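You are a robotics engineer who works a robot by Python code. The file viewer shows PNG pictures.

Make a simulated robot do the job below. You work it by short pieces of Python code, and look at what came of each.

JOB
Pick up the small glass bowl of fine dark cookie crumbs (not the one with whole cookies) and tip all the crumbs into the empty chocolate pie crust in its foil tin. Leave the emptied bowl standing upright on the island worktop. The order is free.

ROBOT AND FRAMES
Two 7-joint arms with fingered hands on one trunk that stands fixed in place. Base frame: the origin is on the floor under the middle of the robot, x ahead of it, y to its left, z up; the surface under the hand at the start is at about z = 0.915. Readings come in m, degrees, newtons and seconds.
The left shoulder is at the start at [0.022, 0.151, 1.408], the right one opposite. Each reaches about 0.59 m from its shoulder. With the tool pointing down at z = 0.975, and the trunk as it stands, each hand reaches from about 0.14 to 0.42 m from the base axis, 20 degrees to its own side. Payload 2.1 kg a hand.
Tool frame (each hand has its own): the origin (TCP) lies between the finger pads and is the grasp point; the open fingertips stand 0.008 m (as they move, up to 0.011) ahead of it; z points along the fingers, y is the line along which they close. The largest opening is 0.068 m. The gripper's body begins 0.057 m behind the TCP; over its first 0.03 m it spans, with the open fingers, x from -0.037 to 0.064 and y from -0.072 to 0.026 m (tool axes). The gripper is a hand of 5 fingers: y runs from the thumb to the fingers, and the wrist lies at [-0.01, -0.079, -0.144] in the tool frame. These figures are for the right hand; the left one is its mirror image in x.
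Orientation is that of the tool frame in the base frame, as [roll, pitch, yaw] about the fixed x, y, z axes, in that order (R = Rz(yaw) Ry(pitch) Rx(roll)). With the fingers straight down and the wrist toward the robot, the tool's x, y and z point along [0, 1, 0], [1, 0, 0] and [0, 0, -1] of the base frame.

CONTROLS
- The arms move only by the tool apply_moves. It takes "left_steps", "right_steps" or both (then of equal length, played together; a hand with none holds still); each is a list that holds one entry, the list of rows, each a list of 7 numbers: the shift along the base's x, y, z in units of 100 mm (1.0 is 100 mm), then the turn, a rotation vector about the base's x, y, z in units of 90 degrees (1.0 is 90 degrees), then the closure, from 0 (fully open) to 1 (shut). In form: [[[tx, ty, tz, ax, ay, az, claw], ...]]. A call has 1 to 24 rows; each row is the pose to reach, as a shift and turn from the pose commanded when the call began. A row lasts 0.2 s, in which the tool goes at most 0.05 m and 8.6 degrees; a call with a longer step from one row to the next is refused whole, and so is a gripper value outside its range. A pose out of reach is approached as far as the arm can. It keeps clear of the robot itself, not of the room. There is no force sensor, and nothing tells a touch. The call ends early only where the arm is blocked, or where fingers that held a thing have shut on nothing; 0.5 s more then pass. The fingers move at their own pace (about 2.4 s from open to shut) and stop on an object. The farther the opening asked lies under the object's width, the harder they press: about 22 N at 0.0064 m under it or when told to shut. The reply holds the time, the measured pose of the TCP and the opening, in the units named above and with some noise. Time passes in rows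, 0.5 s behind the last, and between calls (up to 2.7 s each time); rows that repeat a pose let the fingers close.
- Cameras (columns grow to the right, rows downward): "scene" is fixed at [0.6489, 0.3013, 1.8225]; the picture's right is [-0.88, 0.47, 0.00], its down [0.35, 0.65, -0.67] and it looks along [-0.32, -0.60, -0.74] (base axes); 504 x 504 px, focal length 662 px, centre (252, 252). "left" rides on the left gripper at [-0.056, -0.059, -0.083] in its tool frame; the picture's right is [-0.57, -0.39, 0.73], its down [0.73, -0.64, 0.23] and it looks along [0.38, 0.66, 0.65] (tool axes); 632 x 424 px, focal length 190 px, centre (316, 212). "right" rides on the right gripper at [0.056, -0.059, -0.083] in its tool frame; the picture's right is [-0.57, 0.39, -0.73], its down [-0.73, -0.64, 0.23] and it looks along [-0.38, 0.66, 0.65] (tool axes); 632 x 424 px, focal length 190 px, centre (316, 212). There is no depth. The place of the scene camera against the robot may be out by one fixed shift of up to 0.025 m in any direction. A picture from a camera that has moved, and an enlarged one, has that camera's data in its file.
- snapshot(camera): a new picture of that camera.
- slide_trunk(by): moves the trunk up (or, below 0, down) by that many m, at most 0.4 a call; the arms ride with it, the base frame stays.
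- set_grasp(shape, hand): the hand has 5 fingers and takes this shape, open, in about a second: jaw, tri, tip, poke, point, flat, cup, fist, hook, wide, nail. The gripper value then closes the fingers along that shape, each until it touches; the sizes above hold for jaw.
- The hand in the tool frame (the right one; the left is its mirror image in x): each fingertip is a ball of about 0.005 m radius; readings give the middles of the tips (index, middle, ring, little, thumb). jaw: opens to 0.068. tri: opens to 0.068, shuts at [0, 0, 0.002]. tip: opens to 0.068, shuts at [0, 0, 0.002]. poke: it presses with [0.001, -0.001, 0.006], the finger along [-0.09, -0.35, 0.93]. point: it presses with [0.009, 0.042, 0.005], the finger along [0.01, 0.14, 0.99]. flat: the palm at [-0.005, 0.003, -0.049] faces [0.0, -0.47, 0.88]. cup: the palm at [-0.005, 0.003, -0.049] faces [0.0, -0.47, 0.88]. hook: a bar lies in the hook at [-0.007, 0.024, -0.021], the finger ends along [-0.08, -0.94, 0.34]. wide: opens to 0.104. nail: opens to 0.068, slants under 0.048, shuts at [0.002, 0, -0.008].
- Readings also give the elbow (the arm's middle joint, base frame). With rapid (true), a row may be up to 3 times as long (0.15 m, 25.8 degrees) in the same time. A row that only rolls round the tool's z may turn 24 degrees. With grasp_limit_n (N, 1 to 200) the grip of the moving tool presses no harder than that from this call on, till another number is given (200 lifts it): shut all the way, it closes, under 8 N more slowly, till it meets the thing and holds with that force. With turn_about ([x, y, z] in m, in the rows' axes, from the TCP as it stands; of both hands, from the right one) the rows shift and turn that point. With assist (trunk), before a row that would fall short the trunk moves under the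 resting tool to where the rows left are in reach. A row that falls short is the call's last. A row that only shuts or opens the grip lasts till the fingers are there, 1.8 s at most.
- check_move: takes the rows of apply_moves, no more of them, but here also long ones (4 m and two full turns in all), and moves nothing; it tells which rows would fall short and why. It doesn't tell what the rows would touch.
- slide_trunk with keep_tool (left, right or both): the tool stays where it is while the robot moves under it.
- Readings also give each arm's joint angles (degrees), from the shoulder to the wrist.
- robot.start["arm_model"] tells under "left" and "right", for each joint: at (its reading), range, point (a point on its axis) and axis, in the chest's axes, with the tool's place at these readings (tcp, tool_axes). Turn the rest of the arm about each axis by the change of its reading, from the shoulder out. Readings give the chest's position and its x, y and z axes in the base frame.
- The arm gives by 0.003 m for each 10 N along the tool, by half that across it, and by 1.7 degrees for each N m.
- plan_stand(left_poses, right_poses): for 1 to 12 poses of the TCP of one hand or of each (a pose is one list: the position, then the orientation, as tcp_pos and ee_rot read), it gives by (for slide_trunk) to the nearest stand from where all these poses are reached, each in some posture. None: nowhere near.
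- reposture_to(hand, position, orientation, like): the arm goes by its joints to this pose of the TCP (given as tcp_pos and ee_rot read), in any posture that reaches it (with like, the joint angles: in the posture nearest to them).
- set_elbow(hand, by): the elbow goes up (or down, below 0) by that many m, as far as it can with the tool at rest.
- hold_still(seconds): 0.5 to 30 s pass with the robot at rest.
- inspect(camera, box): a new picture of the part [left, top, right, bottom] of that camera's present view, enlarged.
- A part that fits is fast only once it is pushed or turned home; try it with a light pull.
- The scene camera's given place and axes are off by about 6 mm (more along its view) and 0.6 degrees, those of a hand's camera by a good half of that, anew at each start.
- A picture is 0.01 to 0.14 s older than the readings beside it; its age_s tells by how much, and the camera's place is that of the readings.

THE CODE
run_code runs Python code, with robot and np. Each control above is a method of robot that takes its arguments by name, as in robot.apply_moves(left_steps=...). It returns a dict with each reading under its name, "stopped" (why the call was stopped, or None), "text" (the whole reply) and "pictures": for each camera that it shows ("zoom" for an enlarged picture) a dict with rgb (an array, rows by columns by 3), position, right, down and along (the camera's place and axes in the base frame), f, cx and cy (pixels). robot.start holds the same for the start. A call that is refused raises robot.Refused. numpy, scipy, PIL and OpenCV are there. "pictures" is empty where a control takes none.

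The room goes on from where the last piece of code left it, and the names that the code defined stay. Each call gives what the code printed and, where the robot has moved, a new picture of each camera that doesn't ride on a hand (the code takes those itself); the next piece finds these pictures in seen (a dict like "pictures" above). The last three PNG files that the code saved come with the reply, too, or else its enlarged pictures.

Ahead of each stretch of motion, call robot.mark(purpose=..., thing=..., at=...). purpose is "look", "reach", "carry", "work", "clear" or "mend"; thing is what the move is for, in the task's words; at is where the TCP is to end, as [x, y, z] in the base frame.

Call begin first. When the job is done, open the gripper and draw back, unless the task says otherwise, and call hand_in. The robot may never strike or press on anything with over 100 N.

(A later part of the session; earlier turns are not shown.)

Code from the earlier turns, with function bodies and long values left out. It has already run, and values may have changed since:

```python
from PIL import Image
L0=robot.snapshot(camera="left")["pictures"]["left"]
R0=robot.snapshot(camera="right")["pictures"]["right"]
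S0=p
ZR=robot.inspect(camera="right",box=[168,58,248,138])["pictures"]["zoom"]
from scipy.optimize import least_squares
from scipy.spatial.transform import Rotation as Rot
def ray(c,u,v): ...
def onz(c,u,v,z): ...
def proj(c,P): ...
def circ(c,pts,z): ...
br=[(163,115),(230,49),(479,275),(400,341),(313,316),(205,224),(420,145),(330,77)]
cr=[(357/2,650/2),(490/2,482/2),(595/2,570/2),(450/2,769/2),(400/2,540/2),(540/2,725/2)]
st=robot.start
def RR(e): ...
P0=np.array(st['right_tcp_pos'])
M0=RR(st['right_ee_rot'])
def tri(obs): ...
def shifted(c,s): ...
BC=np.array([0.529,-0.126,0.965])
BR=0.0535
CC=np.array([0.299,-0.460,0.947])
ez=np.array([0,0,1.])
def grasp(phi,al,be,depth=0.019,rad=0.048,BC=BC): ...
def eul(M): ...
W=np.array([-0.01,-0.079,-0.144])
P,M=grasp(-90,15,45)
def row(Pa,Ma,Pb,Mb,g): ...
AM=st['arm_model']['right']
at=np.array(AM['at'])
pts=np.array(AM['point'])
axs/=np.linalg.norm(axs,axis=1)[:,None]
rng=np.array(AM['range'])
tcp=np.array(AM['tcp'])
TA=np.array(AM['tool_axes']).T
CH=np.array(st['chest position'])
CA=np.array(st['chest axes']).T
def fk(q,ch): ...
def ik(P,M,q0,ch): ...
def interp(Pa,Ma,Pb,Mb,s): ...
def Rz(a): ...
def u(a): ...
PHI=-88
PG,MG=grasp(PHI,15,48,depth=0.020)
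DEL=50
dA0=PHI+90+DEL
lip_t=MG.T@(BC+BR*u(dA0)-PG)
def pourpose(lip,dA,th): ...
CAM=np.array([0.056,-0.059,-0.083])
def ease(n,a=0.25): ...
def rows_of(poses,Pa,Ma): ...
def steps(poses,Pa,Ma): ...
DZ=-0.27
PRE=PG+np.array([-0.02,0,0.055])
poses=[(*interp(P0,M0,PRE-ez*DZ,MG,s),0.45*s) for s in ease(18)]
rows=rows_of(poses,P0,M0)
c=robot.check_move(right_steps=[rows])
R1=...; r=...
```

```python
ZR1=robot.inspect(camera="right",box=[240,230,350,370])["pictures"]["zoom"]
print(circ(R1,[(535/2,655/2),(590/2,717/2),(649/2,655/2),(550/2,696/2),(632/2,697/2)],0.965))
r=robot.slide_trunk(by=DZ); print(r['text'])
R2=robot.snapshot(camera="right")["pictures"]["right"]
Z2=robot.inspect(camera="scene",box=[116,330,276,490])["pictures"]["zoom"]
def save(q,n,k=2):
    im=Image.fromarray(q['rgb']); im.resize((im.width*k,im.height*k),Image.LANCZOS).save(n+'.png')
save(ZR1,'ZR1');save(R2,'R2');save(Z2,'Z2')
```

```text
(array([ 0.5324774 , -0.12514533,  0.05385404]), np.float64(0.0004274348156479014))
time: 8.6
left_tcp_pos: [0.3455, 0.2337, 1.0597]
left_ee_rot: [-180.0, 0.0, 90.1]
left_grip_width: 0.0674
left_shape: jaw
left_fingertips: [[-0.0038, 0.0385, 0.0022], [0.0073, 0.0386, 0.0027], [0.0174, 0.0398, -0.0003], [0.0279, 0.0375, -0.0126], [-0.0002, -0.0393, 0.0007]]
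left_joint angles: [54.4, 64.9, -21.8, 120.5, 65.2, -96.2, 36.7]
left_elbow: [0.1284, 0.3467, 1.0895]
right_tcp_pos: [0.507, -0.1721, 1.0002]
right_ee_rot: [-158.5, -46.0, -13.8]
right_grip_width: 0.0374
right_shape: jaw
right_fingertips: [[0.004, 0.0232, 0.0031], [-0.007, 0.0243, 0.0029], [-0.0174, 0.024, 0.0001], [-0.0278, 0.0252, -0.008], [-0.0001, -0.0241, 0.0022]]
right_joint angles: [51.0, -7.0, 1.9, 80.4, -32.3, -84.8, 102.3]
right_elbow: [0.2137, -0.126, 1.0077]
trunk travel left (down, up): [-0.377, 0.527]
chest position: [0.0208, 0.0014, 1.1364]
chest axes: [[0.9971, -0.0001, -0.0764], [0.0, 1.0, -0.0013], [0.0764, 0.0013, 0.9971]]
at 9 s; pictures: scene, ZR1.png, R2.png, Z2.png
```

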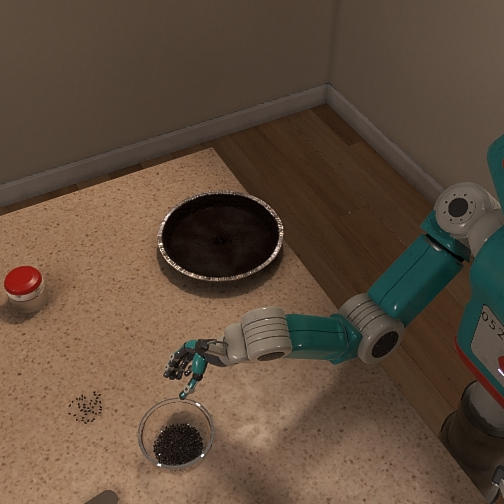

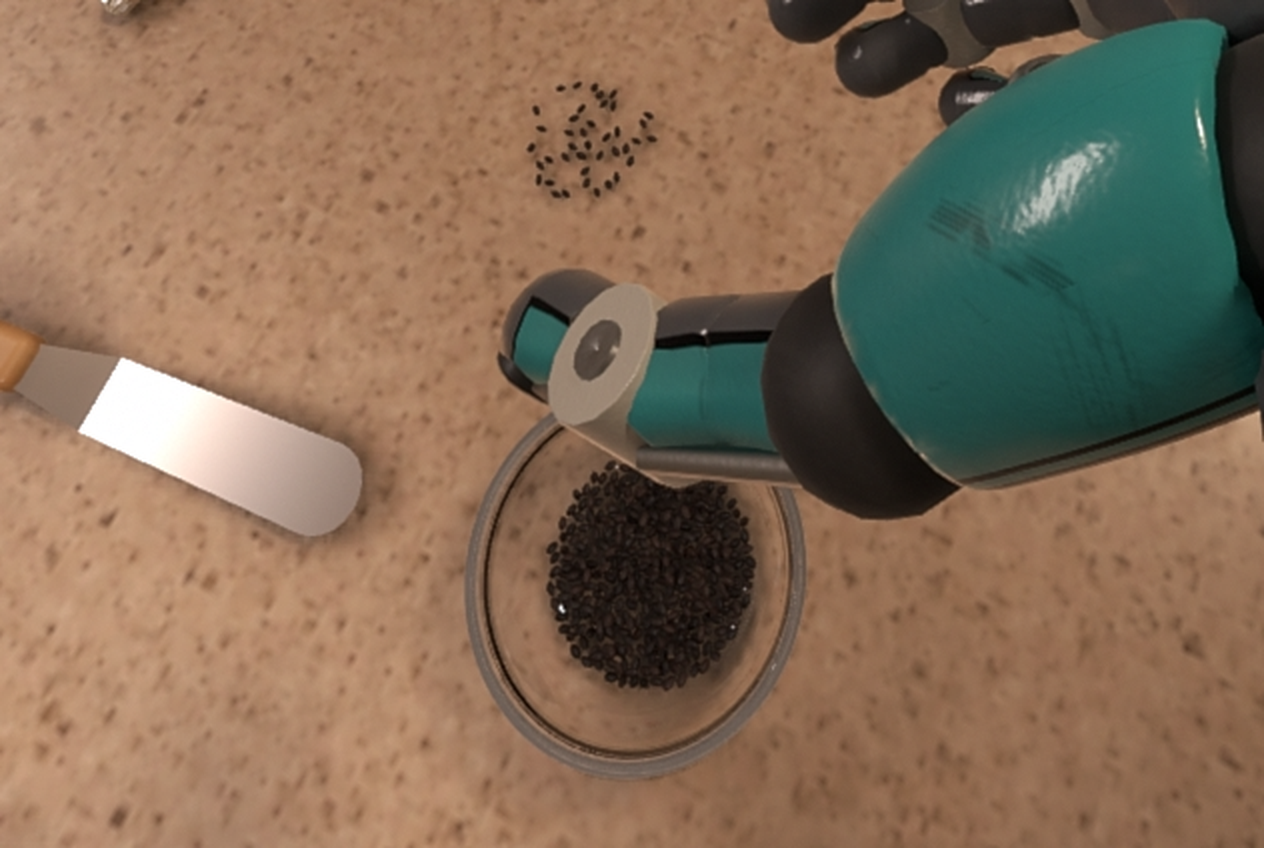

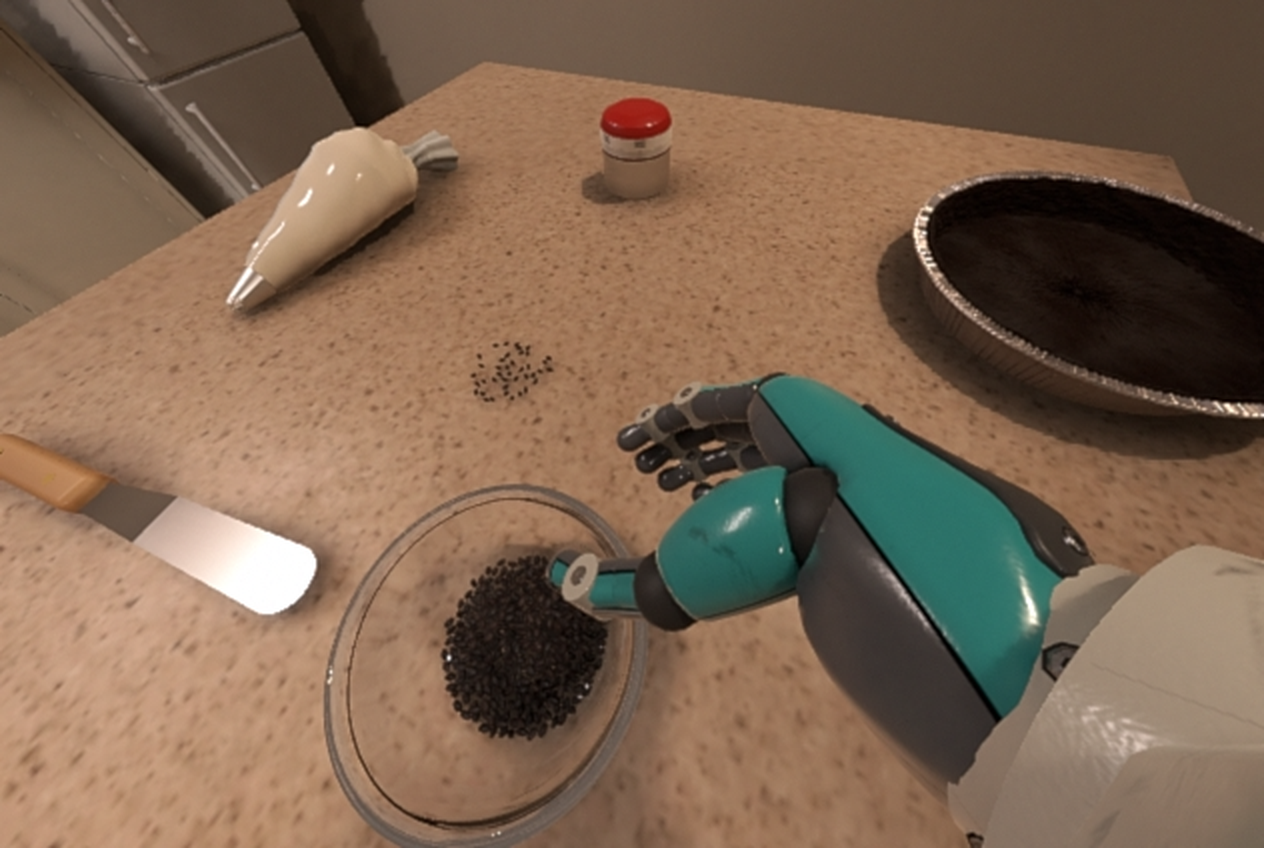

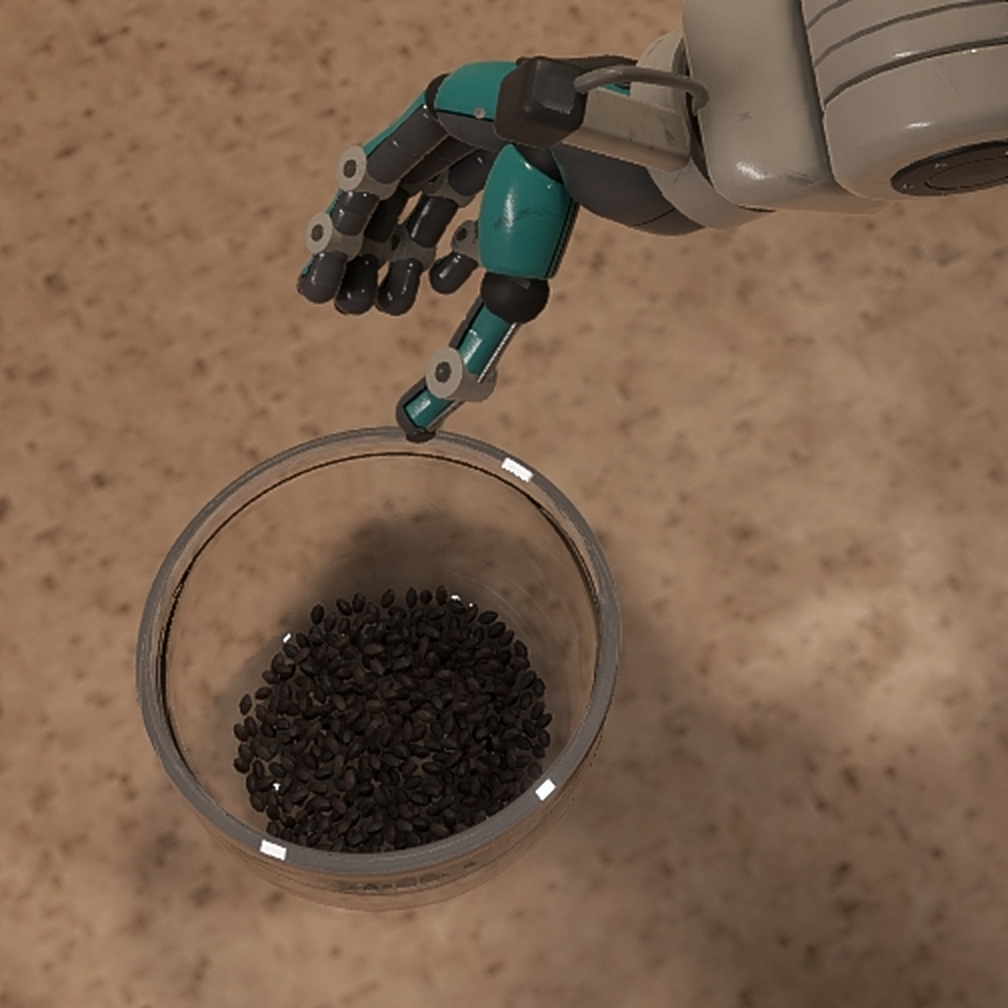

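```python
h=lambda L:[(a/2,b/2) for a,b in L]
b1=h([(465,585),(630,780),(806,570),(510,460),(520,722),(750,718),(795,505)])
b2=h([(323,705),(515,484),(648,655),(385,552),(362,820),(590,793),(590,507),(440,505),(540,833)])
c2=h([(912,235),(1040,171),(1250,419),(1000,342),(1130,395),(1200,205),(935,196),(940,293)])
for z in (0.96,0.963,0.966,0.969): print(z,circ(ZR1,b1,z)[0].round(4),circ(R2,b2,z),circ(ZR,br,z)[0].round(4))
for z in (0.94,0.945,0.95,0.955): print(z,circ(R2,c2,z),circ(R0,cr,z)[0].round(4))
print('spill',tri([(R0,536/2,286/2),(R2,510/2,372/2),(ZR1,590/2,140/2)]))
print('crust centre',tri([(R0,493/2,604/2),(R2,1075/2,290/2)]))
print('jar',tri([(R2,636/2,115/2),(S0,23,279)]))
```

```text
0.96 [ 0.5334 -0.1234  0.053 ] (array([ 0.53447687, -0.12389206,  0.05470239]), np.float64(0.00024945580990371814)) [ 0.5353 -0.1278  0.0541]
0.963 [ 0.5331 -0.1235  0.0526] (array([ 0.53343763, -0.12425359,  0.05359804]), np.float64(0.00024441968991909983)) [ 0.5325 -0.129   0.0536]
0.966 [ 0.5327 -0.1237  0.0523] (array([ 0.5323984 , -0.12461512,  0.05249368]), np.float64(0.00023938356993452288)) [ 0.5297 -0.1303  0.0531]
0.969 [ 0.5324 -0.1238  0.0519] (array([ 0.53135916, -0.12497666,  0.05138933]), np.float64(0.00023434744994992648)) [ 0.5269 -0.1316  0.0527]
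0.94 (array([ 0.29980418, -0.46232743,  0.11622576]), np.float64(0.0014580058022629675)) [ 0.3022 -0.4623  0.1157]
0.945 (array([ 0.30523704, -0.45282187,  0.11277897]), np.float64(0.0014147671960274167)) [ 0.3011 -0.4596  0.1141]
0.95 (array([ 0.31066989, -0.44331631,  0.10933218]), np.float64(0.0013715285897918528)) [ 0.2999 -0.4569  0.1125]
0.955 (array([ 0.31610274, -0.43381075,  0.10588539]), np.float64(0.0013282899835563142)) [ 0.2988 -0.4542  0.1109]
spill (array([ 0.63158437, -0.25092837,  0.91029812]), [np.float64(0.0028173656351177362), np.float64(0.0010410692291670327), np.float64(0.0019504758909615323)])
crust centre (array([ 0.30244348, -0.46117284,  0.91961752]), [np.float64(0.00036588196198627127), np.float64(0.00036588196198619933)])
jar (array([ 0.65553088, -0.51755508,  0.95951655]), [np.float64(0.0049267604255891235), np.float64(0.0049267604255889925)])
at 9 s; pictures: none, as the robot has not moved
```

```python
BC=np.array([0.5325,-0.1245,0.9655]);BR=0.0525;CC=np.array([0.301,-0.461,0.944])
PG,MG=grasp(PHI,15,48,depth=0.020,rad=0.047,BC=BC)
def cur(r): return np.array(r['right_tcp_pos']),RR(r['right_ee_rot'])
def brief(r):
    print('\n'.join(l for l in r['text'].split('\n') if not l.startswith('left'))); print('stopped',r['stopped'])
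Pa,Ma=cur(r)
poses=[]
for s in ease(7,0.35):
    sx=1-(1-s)**1.5
    poses.append((np.r_[(Pa+(PG-Pa)*sx)[:2],Pa[2]+(PG[2]-Pa[2])*s],MG,0.45))
rows=rows_of(poses,Pa,MG)
c=robot.check_move(right_steps=[rows]); print(PG,c['text'])
if 'would fall short' not in c['text']:
    robot.mark(purpose="reach",thing="small glass bowl of cookie crumbs",at=[float(v) for v in PG])
    r=robot.apply_moves(right_steps=[rows]); brief(r)
    R3=robot.snapshot(camera="right")["pictures"]["right"]
    Z3=robot.inspect(camera="scene",box=[116,350,256,490])["pictures"]["zoom"]
    L3=robot.snapshot(camera="left")["pictures"]["left"]
    save(R3,'R3');save(Z3,'Z3');save(L3,'L3')
```

```text
[ 0.53414028 -0.17147137  0.9455    ] every row is in reach
right fingertips at the last pose, as now bent (base frame): [[0.542, -0.194, 0.941], [0.534, -0.193, 0.932], [0.525, -0.192, 0.926], [0.512, -0.193, 0.924], [0.537, -0.148, 0.95]]
time: 10.3
right_tcp_pos: [0.5367, -0.1718, 0.9455]
right_ee_rot: [-158.5, -46.0, -13.8]
right_grip_width: 0.0374
right_shape: jaw
right_fingertips: [[0.004, 0.0232, 0.0031], [-0.007, 0.0243, 0.0029], [-0.0174, 0.024, 0.0001], [-0.0278, 0.0252, -0.008], [-0.0001, -0.0241, 0.0022]]
right_joint angles: [54.0, 2.0, -12.3, 59.6, -22.0, -73.0, 120.1]
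right_elbow: [0.2205, -0.1546, 1.0125]
right joints allow a turn about the tool's z of: [40.0, -160.0]
trunk travel left (down, up): [-0.377, 0.527]
chest position: [0.0207, 0.0003, 1.1365]
chest axes: [[0.997, -0.0001, -0.0768], [0.0, 1.0, -0.0012], [0.0768, 0.0011, 0.997]]
stopped None
at 10 s; pictures: scene, R3.png, Z3.png, L3.png
```

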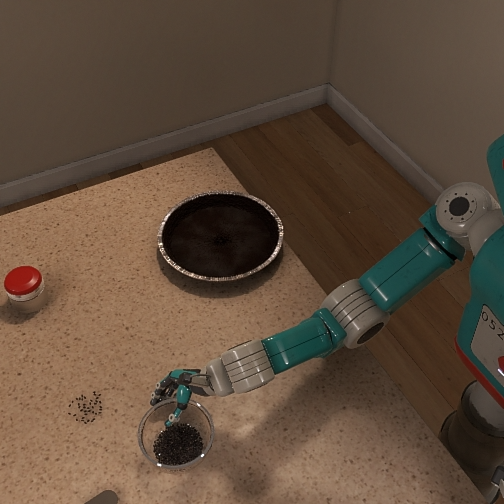

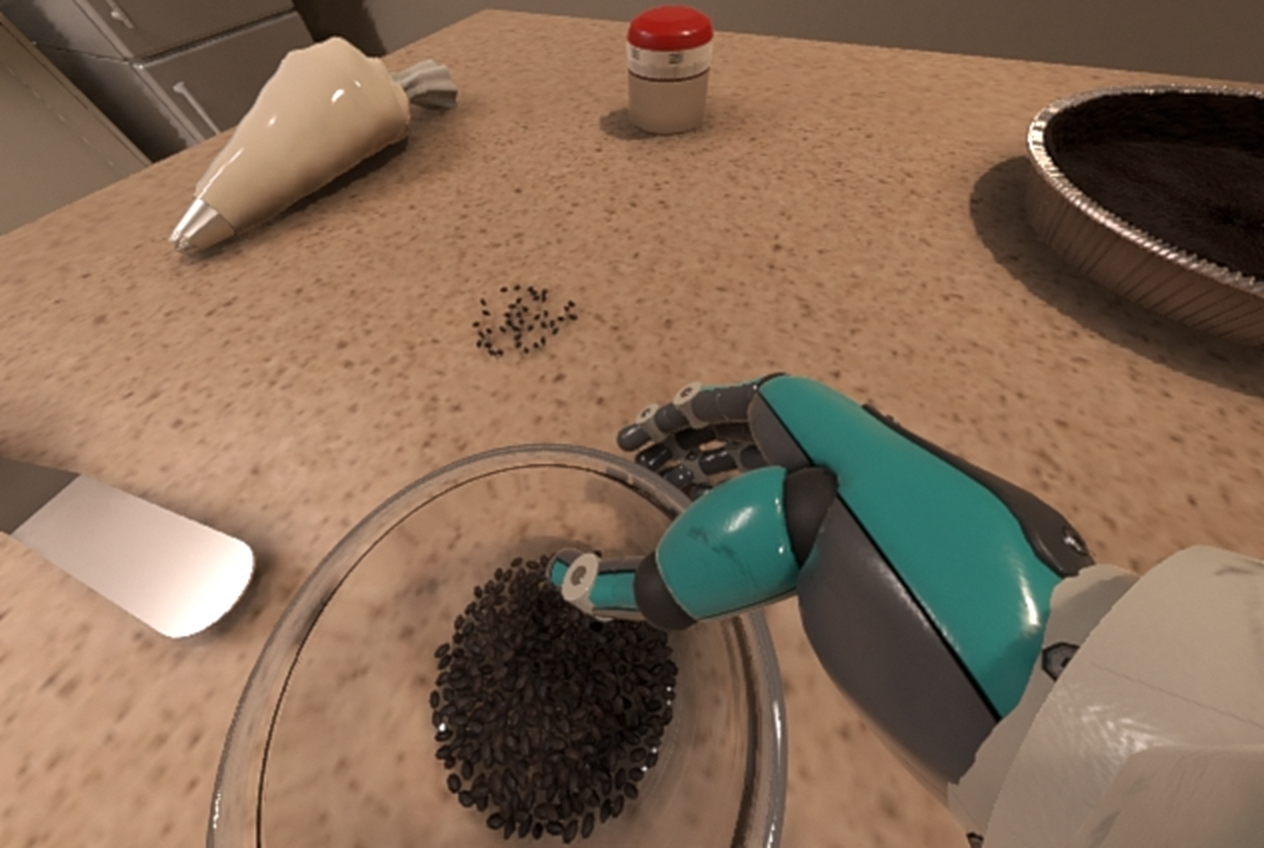

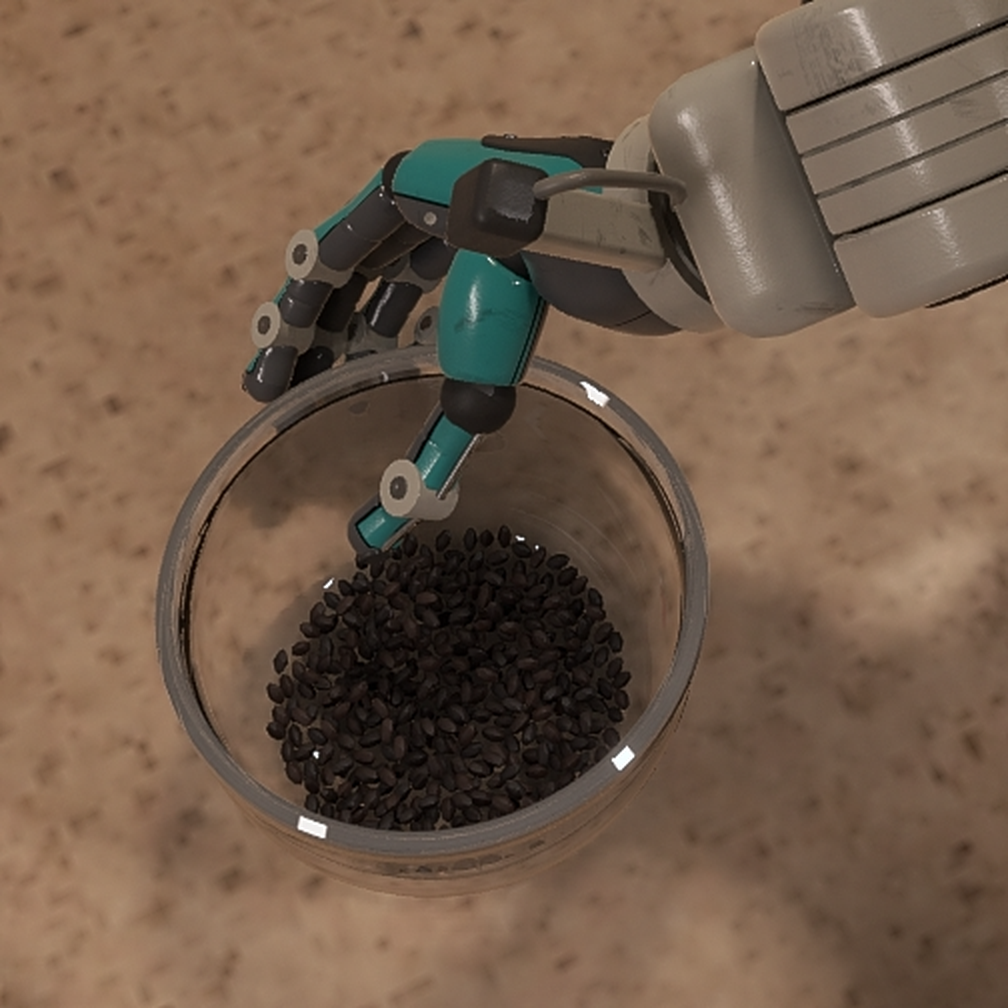

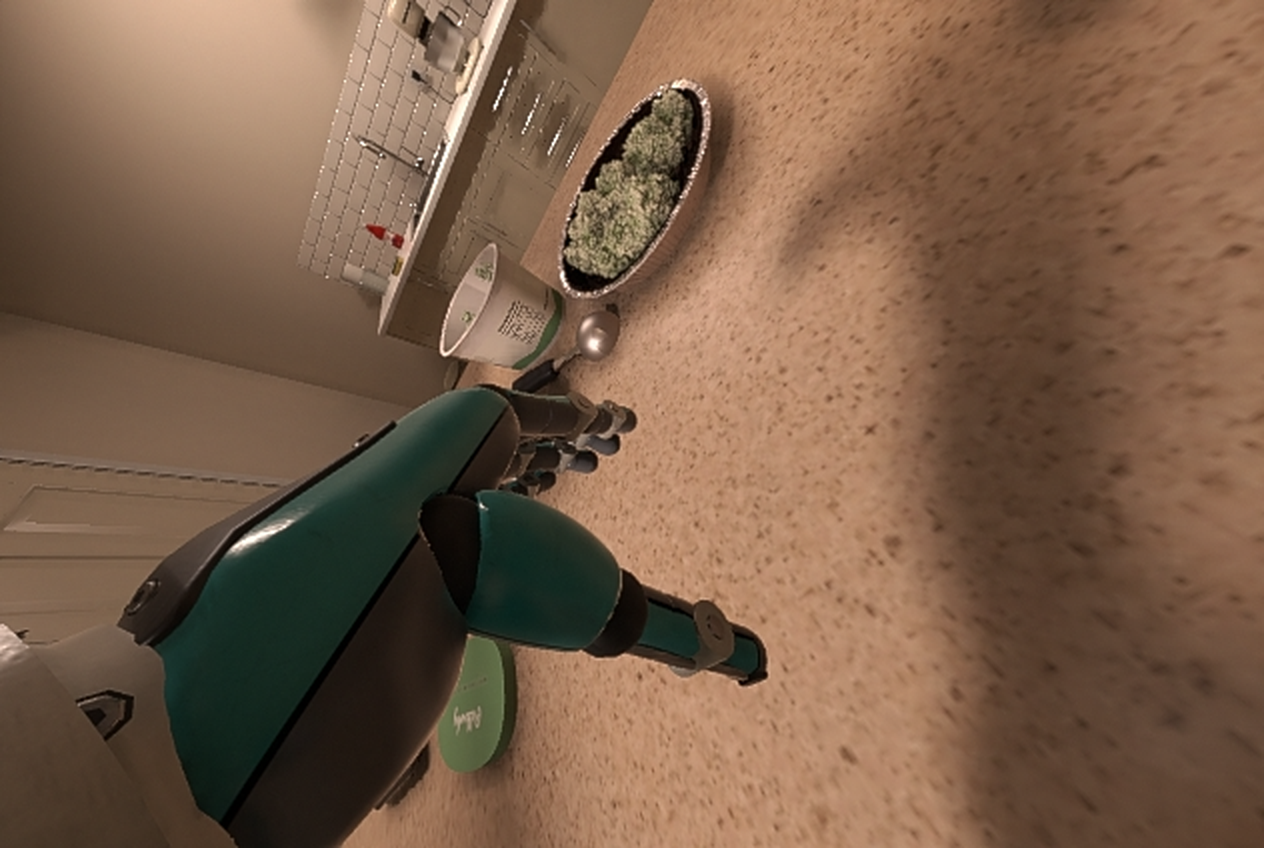

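```python
b3=h([(535,443),(207,840),(787,760),(365,520),(262,650),(620,458),(765,625),(450,462),(778,840)])
print(circ(R3,b3,0.9655))
r3=r
robot.mark(purpose="reach",thing="small glass bowl of cookie crumbs",at=[float(v) for v in PG])
r=robot.apply_moves(right_steps=[[[0,0,0,0,0,0,1.0]]]); brief(r)
R4=robot.snapshot(camera="right")["pictures"]["right"]
Z4=robot.inspect(camera="scene",box=[116,350,256,490])["pictures"]["zoom"]
save(R4,'R4');save(Z4,'Z4')
```

```text
(array([ 0.53263927, -0.12518092,  0.05189424]), np.float64(0.00030666504795515473))
time: 13.3
right_tcp_pos: [0.5367, -0.1727, 0.9455]
right_ee_rot: [-158.8, -46.0, -13.6]
right_grip_width: 0.0001
right_shape: jaw
right_fingertips: [[0.0043, 0.0018, 0.0031], [-0.0073, 0.0017, 0.0026], [-0.018, -0.0008, 0.0001], [-0.0287, -0.0004, -0.0083], [0.0006, -0.0059, 0.0012]]
right_joint angles: [54.1, 2.0, -12.3, 59.5, -22.1, -73.1, 120.0]
right_elbow: [0.2205, -0.1546, 1.0125]
right joints allow a turn about the tool's z of: [40.0, -160.0]
trunk travel left (down, up): [-0.377, 0.527]
chest position: [0.021, 0.0002, 1.1365]
chest axes: [[0.997, -0.0001, -0.0771], [0.0, 1.0, -0.0011], [0.0771, 0.0011, 0.997]]
stopped None
at 13 s; pictures: scene, R4.png, Z4.png
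```

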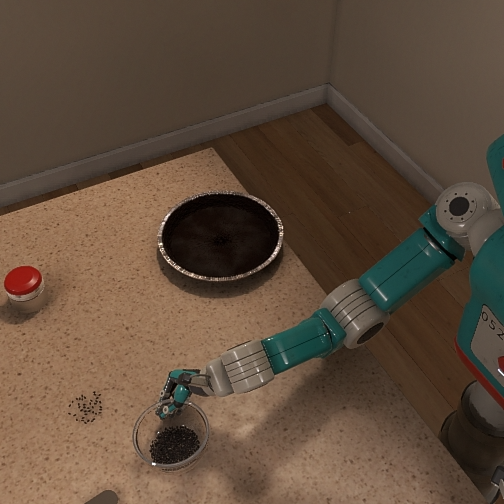

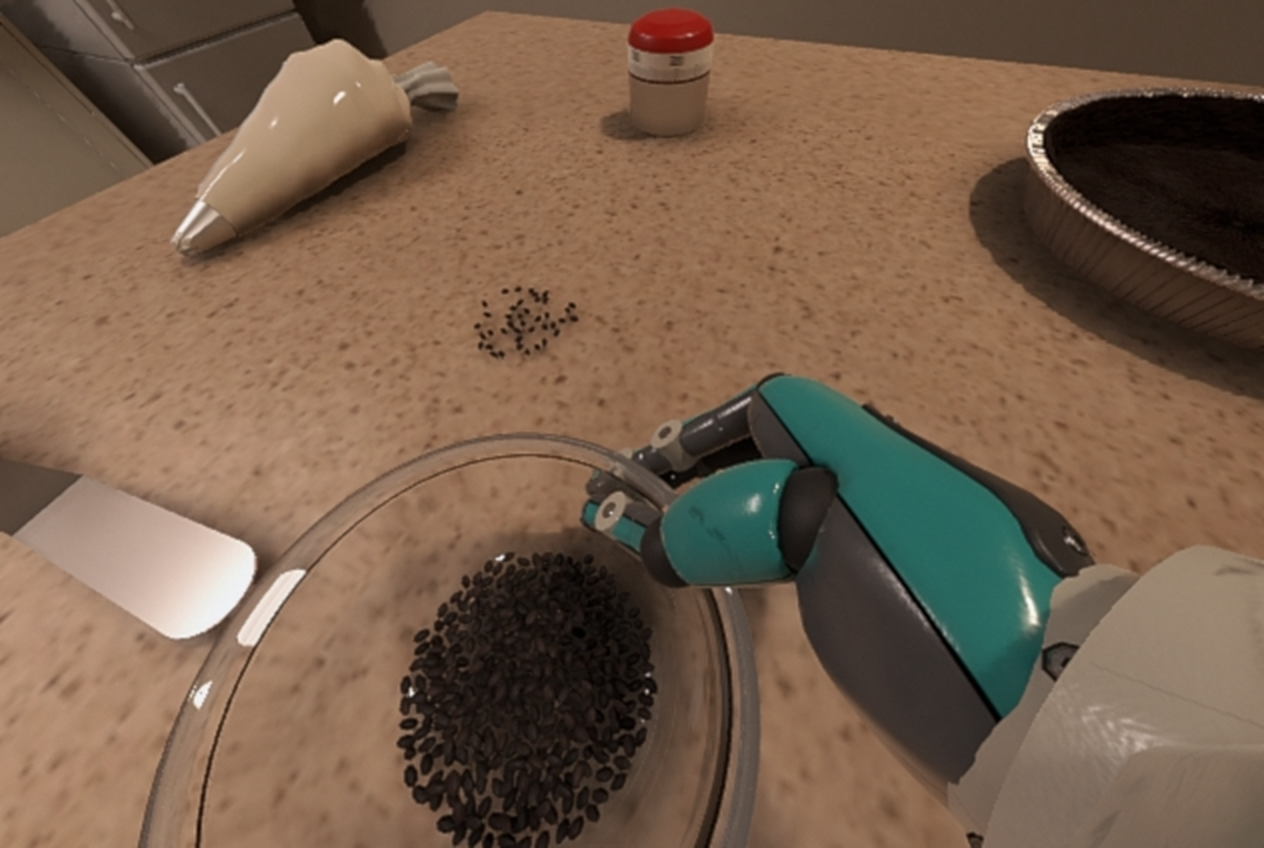

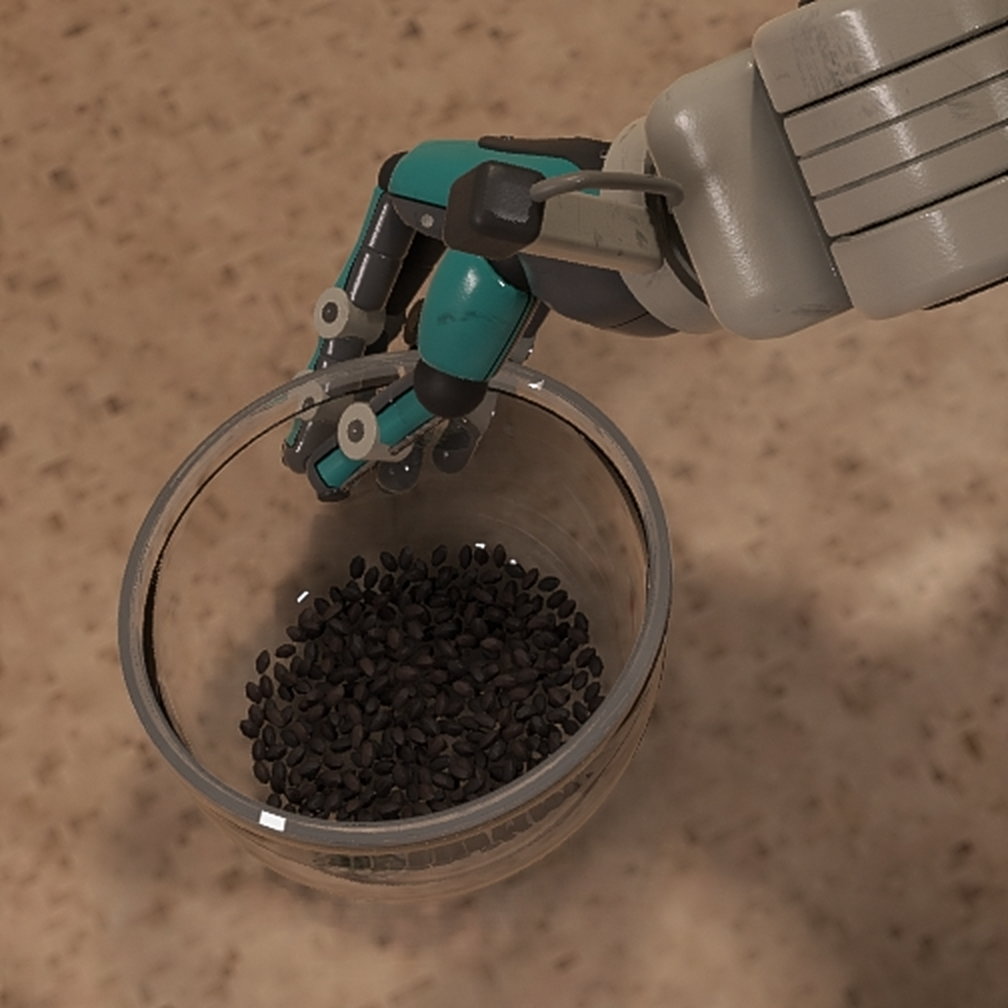

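```python
BC=np.array([0.5326,-0.125,0.965]);BR=0.0524
z3=h([(156,615),(709,590),(430,851),(420,345),(305,836),(600,385),(215,460),(672,725),(210,762)])
def rimres(c,pp,C,n,R):
    o=[]
    for a,b in pp:
        d=ray(c,a,b);X=c['position']+d*((C-c['position'])@n)/(d@n);o.append(np.linalg.norm(X-C)-R)
    return np.array(o)
f=least_squares(lambda s:np.r_[rimres(shifted(Z3,s),z3,BC,ez,BR+0.001)*1000,s*20],[0,0,0.]);SS=f.x;print(SS,f.fun.round(2))
def fitrim(obs,C0,n0=ez):
    def F(x):
        n=Rot.from_rotvec(x[3:]).apply(n0)
        return np.r_[np.concatenate([rimres(c,pp,x[:3],n,R) for c,pp,R in obs])*1000,x[3:]@n0]
    f=least_squares(F,np.r_[C0,0,0,0]);return f.x[:3],Rot.from_rotvec(f.x[3:]).apply(n0),np.std(f.fun)
z4=h([(118,630),(674,590),(350,844),(400,350),(268,831),(560,372),(200,432),(600,740),(160,748),(630,440),(480,820)])
b4=h([(520,432),(139,840),(760,720),(330,513),(200,668),(615,453),(745,612),(420,455),(748,840)])
C4,n4,e=fitrim([(shifted(Z4,SS),z4,BR+0.001),(R4,b4,BR)],BC);print(C4,n4,e)
P4,M4=cur(r);print('tool',M4.T@(C4-P4),M4.T@n4)
robot.mark(purpose="carry",thing="small glass bowl of cookie crumbs",at=[float(v) for v in P4+ez*0.06])
r=robot.slide_trunk(by=0.06); brief(r)
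R5=robot.snapshot(camera="right")["pictures"]["right"]
Z5=robot.inspect(camera="scene",box=[106,320,246,460])["pictures"]["zoom"]
save(R5,'R5');save(Z5,'Z5')
```

```text
[-0.00433895  0.00742865 -0.00966807] [ 0.22 -0.61 -0.67  0.31  0.38 -0.3  -0.06  1.07 -0.34 -0.09  0.15 -0.19]
[ 0.53971734 -0.12628926  0.9714258 ] [ 0.02801712 -0.07678039  0.99665431] 0.49883748497401426
tool [ 0.01310583 -0.05130673 -0.00557361] [ 0.74839131 -0.17514995 -0.63971318]
time: 14.7
right_tcp_pos: [0.5351, -0.1724, 1.0055]
right_ee_rot: [-158.3, -46.0, -14.0]
right_grip_width: 0.0001
right_shape: jaw
right_fingertips: [[0.0043, 0.0018, 0.0031], [-0.0073, 0.0017, 0.0026], [-0.018, -0.0008, 0.0001], [-0.0287, -0.0004, -0.0083], [0.0006, -0.0059, 0.0012]]
right_joint angles: [53.6, -7.9, 6.6, 56.6, -37.1, -66.2, 111.2]
right_elbow: [0.2171, -0.1248, 1.0784]
trunk travel left (down, up): [-0.437, 0.467]
chest position: [0.0164, 0.002, 1.198]
chest axes: [[0.9985, -0.0001, -0.0551], [0.0, 1.0, -0.0013], [0.0551, 0.0013, 0.9985]]
stopped None
at 15 s; pictures: scene, R5.png, Z5.png
```

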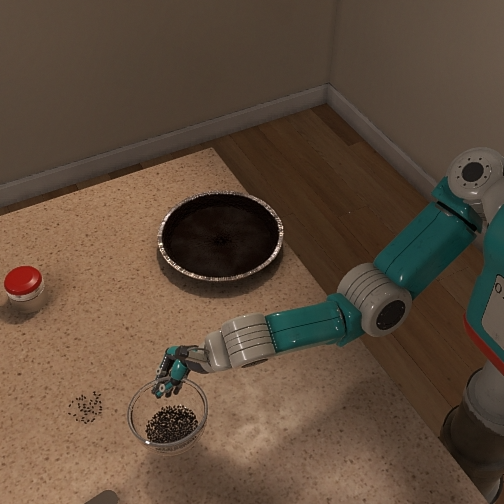

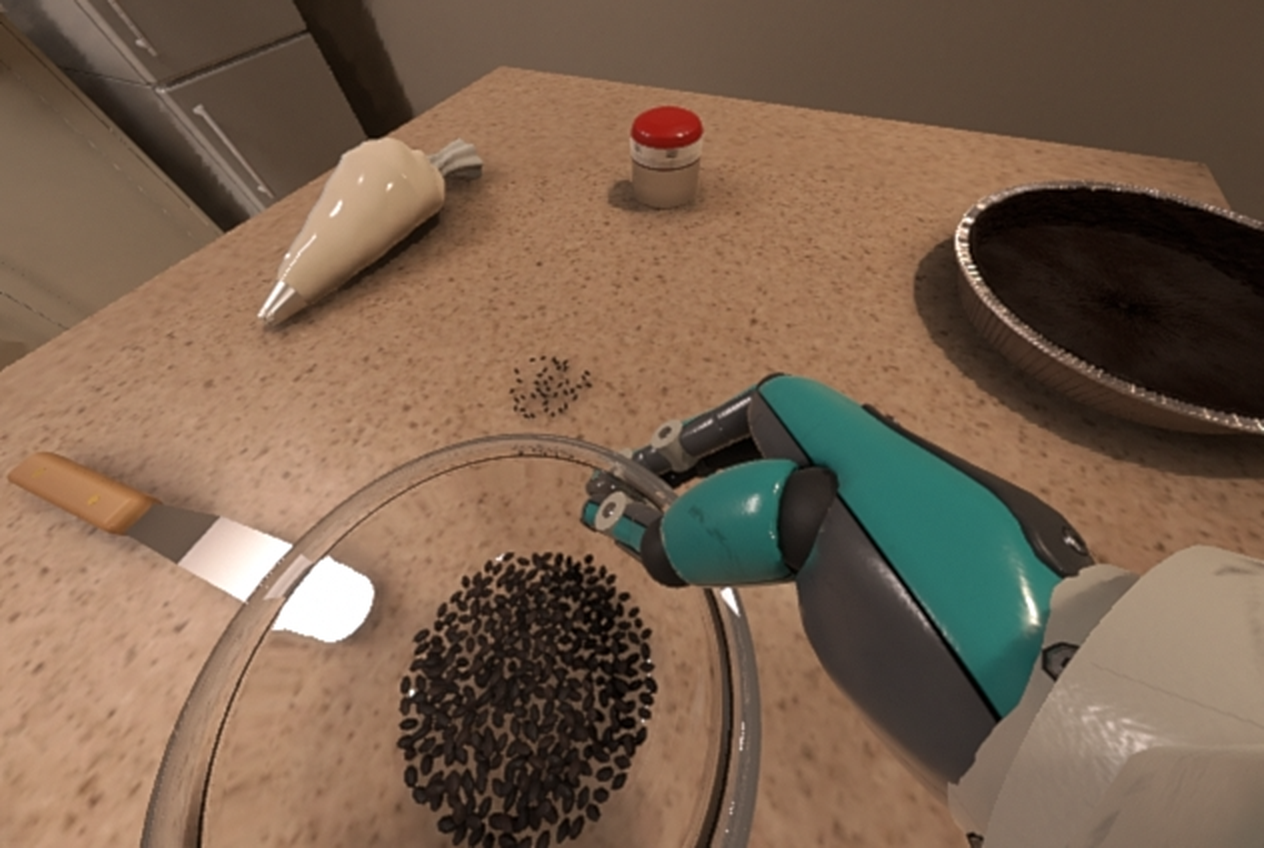

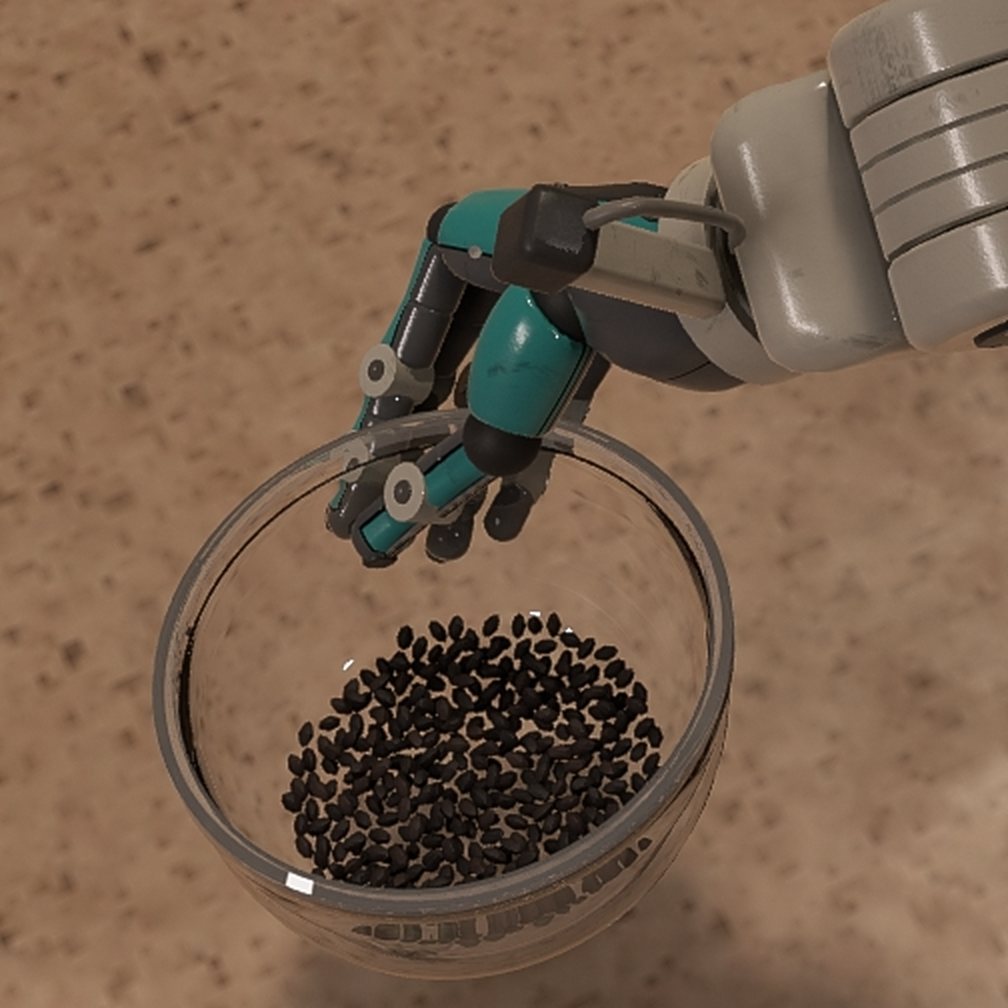

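```python
Ct=M4.T@(C4-P4);nt=M4.T@n4
Pa,Ma=cur(r); Ma=MG.copy()
def align(a,b):
    v=np.cross(a,b);return Rot.from_rotvec(v/np.linalg.norm(v)*np.arccos(a@b)).as_matrix()
ML=align(Ma@nt,ez)@Ma
dA0=46;dA=40
lip_t=Ct+ML.T@(BR*u(dA0))
def pourM(th,dA=dA): return Rot.from_rotvec(np.cross(ez,u(dA))*np.radians(th)).as_matrix()@Rz(dA-dA0)@ML
def pourpose(th):
    z=np.interp(th,[55,75,105,118,135],[0.985,0.968,0.966,0.975,0.998])
    M=pourM(th);return np.r_[CC[:2],z]-0.015*u(dA)-M@lip_t,M
prof=[(0.0525,0),(0.049,-0.02),(0.045,-0.035),(0.0385,-0.045),(0.032,-0.05)]
BP=np.array([Ct+ML.T@(a*u(t)+b*ez) for a,b in prof for t in range(0,360,15)])
Pe,Me=pourpose(58)
carry=[]
S=ease(22,0.25); 
for i,s in enumerate(S):
    t=(i+1)/22; k=np.clip((t-0.35)/0.65,0,1); k=k*k*(3-2*k)
    Mb=interp(Pa,Ma,Pa,pourM(0),min(1,s*2))[1]
    M=Rot.from_rotvec(np.cross(ez,u(dA))*np.radians(58*k)).as_matrix()@Mb
    carry.append((Pa+(Pe-Pa)*s,M,1.0))
pour=[(*pourpose(th),1.0) for th in (62,68,74,80,85,89,93,96,99,102,105,108,111,114,117,120,122,124)]
print(steps(carry,Pa,Ma),steps(pour,Pe,Me))
CA=np.array(r['chest axes']).T;ch=np.array(r['chest position']);q=np.array(r['right_joint angles'])
for P,M,g in (carry+pour)[1::2]:
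    q,e=ik(P,M,q,ch);J=fk(q,ch)[2];B=BP@M.T+P
    print(round(np.degrees(np.arccos((M@nt)[2]))),q.round(0),round(e,1),'lip',(P+M@lip_t).round(3),'low',B[:,2].min().round(3),'el',J[3].round(3),'wr',J[5].round(3),'cam',(P+M@CAM).round(3))
print(robot.check_move(right_steps=[rows_of((carry+pour)[1::2]+[(*pourpose(135),1.0)],Pa,Ma)])['text'])
```

```text
[0.028 6.059] [0.009 6.   ]
5 [ 52.  -7.   7.  59. -36. -67. 109.] 0.0 lip [ 0.569 -0.097  1.035] low 0.98 el [ 0.214 -0.125  1.075] wr [ 0.414 -0.13   1.112] cam [ 0.504 -0.149  1.115]
4 [ 47.  -5.   9.  70. -33. -70. 104.] 0.0 lip [ 0.552 -0.121  1.036] low 0.982 el [ 0.202 -0.133  1.058] wr [ 0.396 -0.151  1.114] cam [ 0.486 -0.171  1.118]
3 [ 40.  -2.  12.  84. -29. -74.  96.] 0.0 lip [ 0.523 -0.162  1.039] low 0.987 el [ 0.184 -0.148  1.038] wr [ 0.366 -0.187  1.117] cam [ 0.456 -0.209  1.121]
2 [ 34.   3.  17.  95. -23. -77.  90.] 0.0 lip [ 0.492 -0.206  1.043] low 0.991 el [ 0.165 -0.167  1.023] wr [ 0.334 -0.226  1.12 ] cam [ 0.423 -0.25   1.125]
4 [ 30.   9.  21. 102. -19. -81.  83.] 0.0 lip [ 0.462 -0.25   1.04 ] low 0.992 el [ 0.151 -0.19   1.017] wr [ 0.307 -0.26   1.125] cam [ 0.395 -0.287  1.128]
13 [ 27.  16.  25. 104. -17. -84.  76.] 0.0 lip [ 0.43  -0.294  1.031] low 0.986 el [ 0.137 -0.218  1.017] wr [ 0.286 -0.292  1.133] cam [ 0.374 -0.32   1.129]
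24 [ 23.  23.  28. 104. -15. -86.  68.] 0.0 lip [ 0.396 -0.339  1.018] low 0.98 el [ 0.122 -0.246  1.022] wr [ 0.269 -0.323  1.139] cam [ 0.355 -0.351  1.126]
36 [ 19.  31.  31. 101. -14. -84.  60.] 0.0 lip [ 0.359 -0.386  1.004] low 0.975 el [ 0.103 -0.272  1.03 ] wr [ 0.253 -0.353  1.141] cam [ 0.336 -0.384  1.118]
47 [ 14.  37.  34.  98. -14. -80.  55.] 0.0 lip [ 0.322 -0.432  0.993] low 0.972 el [ 0.084 -0.292  1.039] wr [ 0.237 -0.381  1.139] cam [ 0.316 -0.415  1.108]
55 [ 10.  41.  35.  95. -15. -77.  52.] 0.0 lip [ 0.298 -0.46   0.985] low 0.971 el [ 0.073 -0.302  1.045] wr [ 0.229 -0.396  1.134] cam [ 0.305 -0.434  1.098]
58 [  9.  42.  35.  93. -16. -75.  51.] 0.0 lip [ 0.29  -0.471  0.982] low 0.97 el [ 0.069 -0.305  1.048] wr [ 0.226 -0.401  1.132] cam [ 0.301 -0.44   1.094]
68 [ 10.  43.  27.  93. -24. -77.  51.] 0.0 lip [ 0.29  -0.471  0.974] low 0.968 el [ 0.074 -0.305  1.049] wr [ 0.246 -0.385  1.122] cam [ 0.315 -0.428  1.079]
80 [ 13.  43.  17.  90. -33. -79.  51.] 0.0 lip [ 0.29  -0.471  0.968] low 0.968 el [ 0.084 -0.304  1.051] wr [ 0.27  -0.365  1.108] cam [ 0.331 -0.414  1.06 ]
89 [ 17.  43.  10.  87. -40. -81.  49.] 0.0 lip [ 0.29  -0.471  0.967] low 0.967 el [ 0.094 -0.302  1.053] wr [ 0.286 -0.351  1.097] cam [ 0.341 -0.406  1.048]
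96 [ 19.  43.   4.  84. -45. -82.  48.] 0.0 lip [ 0.29  -0.471  0.967] low 0.967 el [ 0.102 -0.299  1.053] wr [ 0.298 -0.342  1.087] cam [ 0.349 -0.4    1.037]
102 [ 22.  42.  -0.  81. -50. -82.  46.] 0.0 lip [ 0.29  -0.471  0.966] low 0.966 el [ 0.109 -0.296  1.053] wr [ 0.307 -0.334  1.077] cam [ 0.354 -0.395  1.027]
108 [ 24.  42.  -4.  78. -54. -82.  45.] 0.0 lip [ 0.29  -0.471  0.968] low 0.968 el [ 0.115 -0.293  1.054] wr [ 0.315 -0.327  1.067] cam [ 0.358 -0.392  1.018]
114 [ 26.  41.  -8.  75. -57. -83.  43.] 0.0 lip [ 0.29  -0.471  0.972] low 0.972 el [ 0.122 -0.29   1.055] wr [ 0.323 -0.321  1.059] cam [ 0.362 -0.389  1.011]
120 [ 28.  41. -12.  72. -61. -83.  41.] 0.0 lip [ 0.29  -0.471  0.978] low 0.978 el [ 0.128 -0.287  1.056] wr [ 0.329 -0.315  1.051] cam [ 0.365 -0.386  1.005]
124 [ 30.  40. -14.  70. -63. -82.  40.] 0.0 lip [ 0.29  -0.471  0.983] low 0.983 el [ 0.132 -0.285  1.057] wr [ 0.333 -0.312  1.048] cam [ 0.366 -0.385  1.003]
every row is in reach
right fingertips at the last pose, as now bent (base frame): [[0.349, -0.469, 1.075], [0.343, -0.466, 1.083], [0.336, -0.459, 1.09], [0.334, -0.45, 1.098], [0.343, -0.464, 1.073]]
at 15 s; pictures: scene
```

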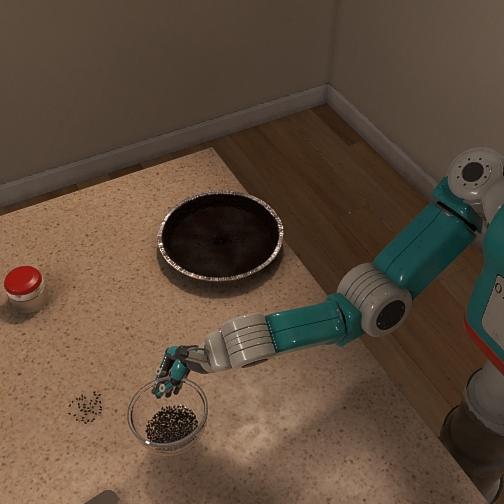

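```python
robot.mark(purpose="carry",thing="small glass bowl of cookie crumbs, to over the empty pie crust",at=[float(v) for v in Pe])
r=robot.apply_moves(right_steps=[rows_of(carry,Pa,Ma)]); brief(r); print(Pe,eul(Me))
R6=robot.snapshot(camera="right")["pictures"]["right"]
Z6=robot.inspect(camera="scene",box=[146,130,326,310])["pictures"]["zoom"]
save(R6,'R6');save(Z6,'Z6')
```

```text
time: 20.4
right_tcp_pos: [0.2602, -0.5368, 1.0463]
right_ee_rot: [151.0, -4.3, 7.1]
right_grip_width: 0.0001
right_shape: jaw
right_fingertips: [[0.0043, 0.0018, 0.0031], [-0.0079, 0.0021, 0.0035], [-0.0179, -0.0009, -0.0012], [-0.0287, -0.0004, -0.0083], [0.0, -0.0051, 0.001]]
right_joint angles: [-5.0, 54.9, 29.8, 95.4, -4.8, -79.4, 67.6]
right_elbow: [0.0355, -0.3353, 1.0799]
right joints allow a turn about the tool's z of: [100.0, -140.0]
trunk travel left (down, up): [-0.437, 0.467]
chest position: [0.0149, -0.0, 1.1978]
chest axes: [[0.9986, 0.0, -0.0534], [0.0, 1.0, 0.0008], [0.0534, -0.0008, 0.9986]]
stopped None
[ 0.25943828 -0.53746045  1.04585418] [150.9735845   -4.36157071   6.86557792]
at 21 s; pictures: scene, R6.png, Z6.png
```

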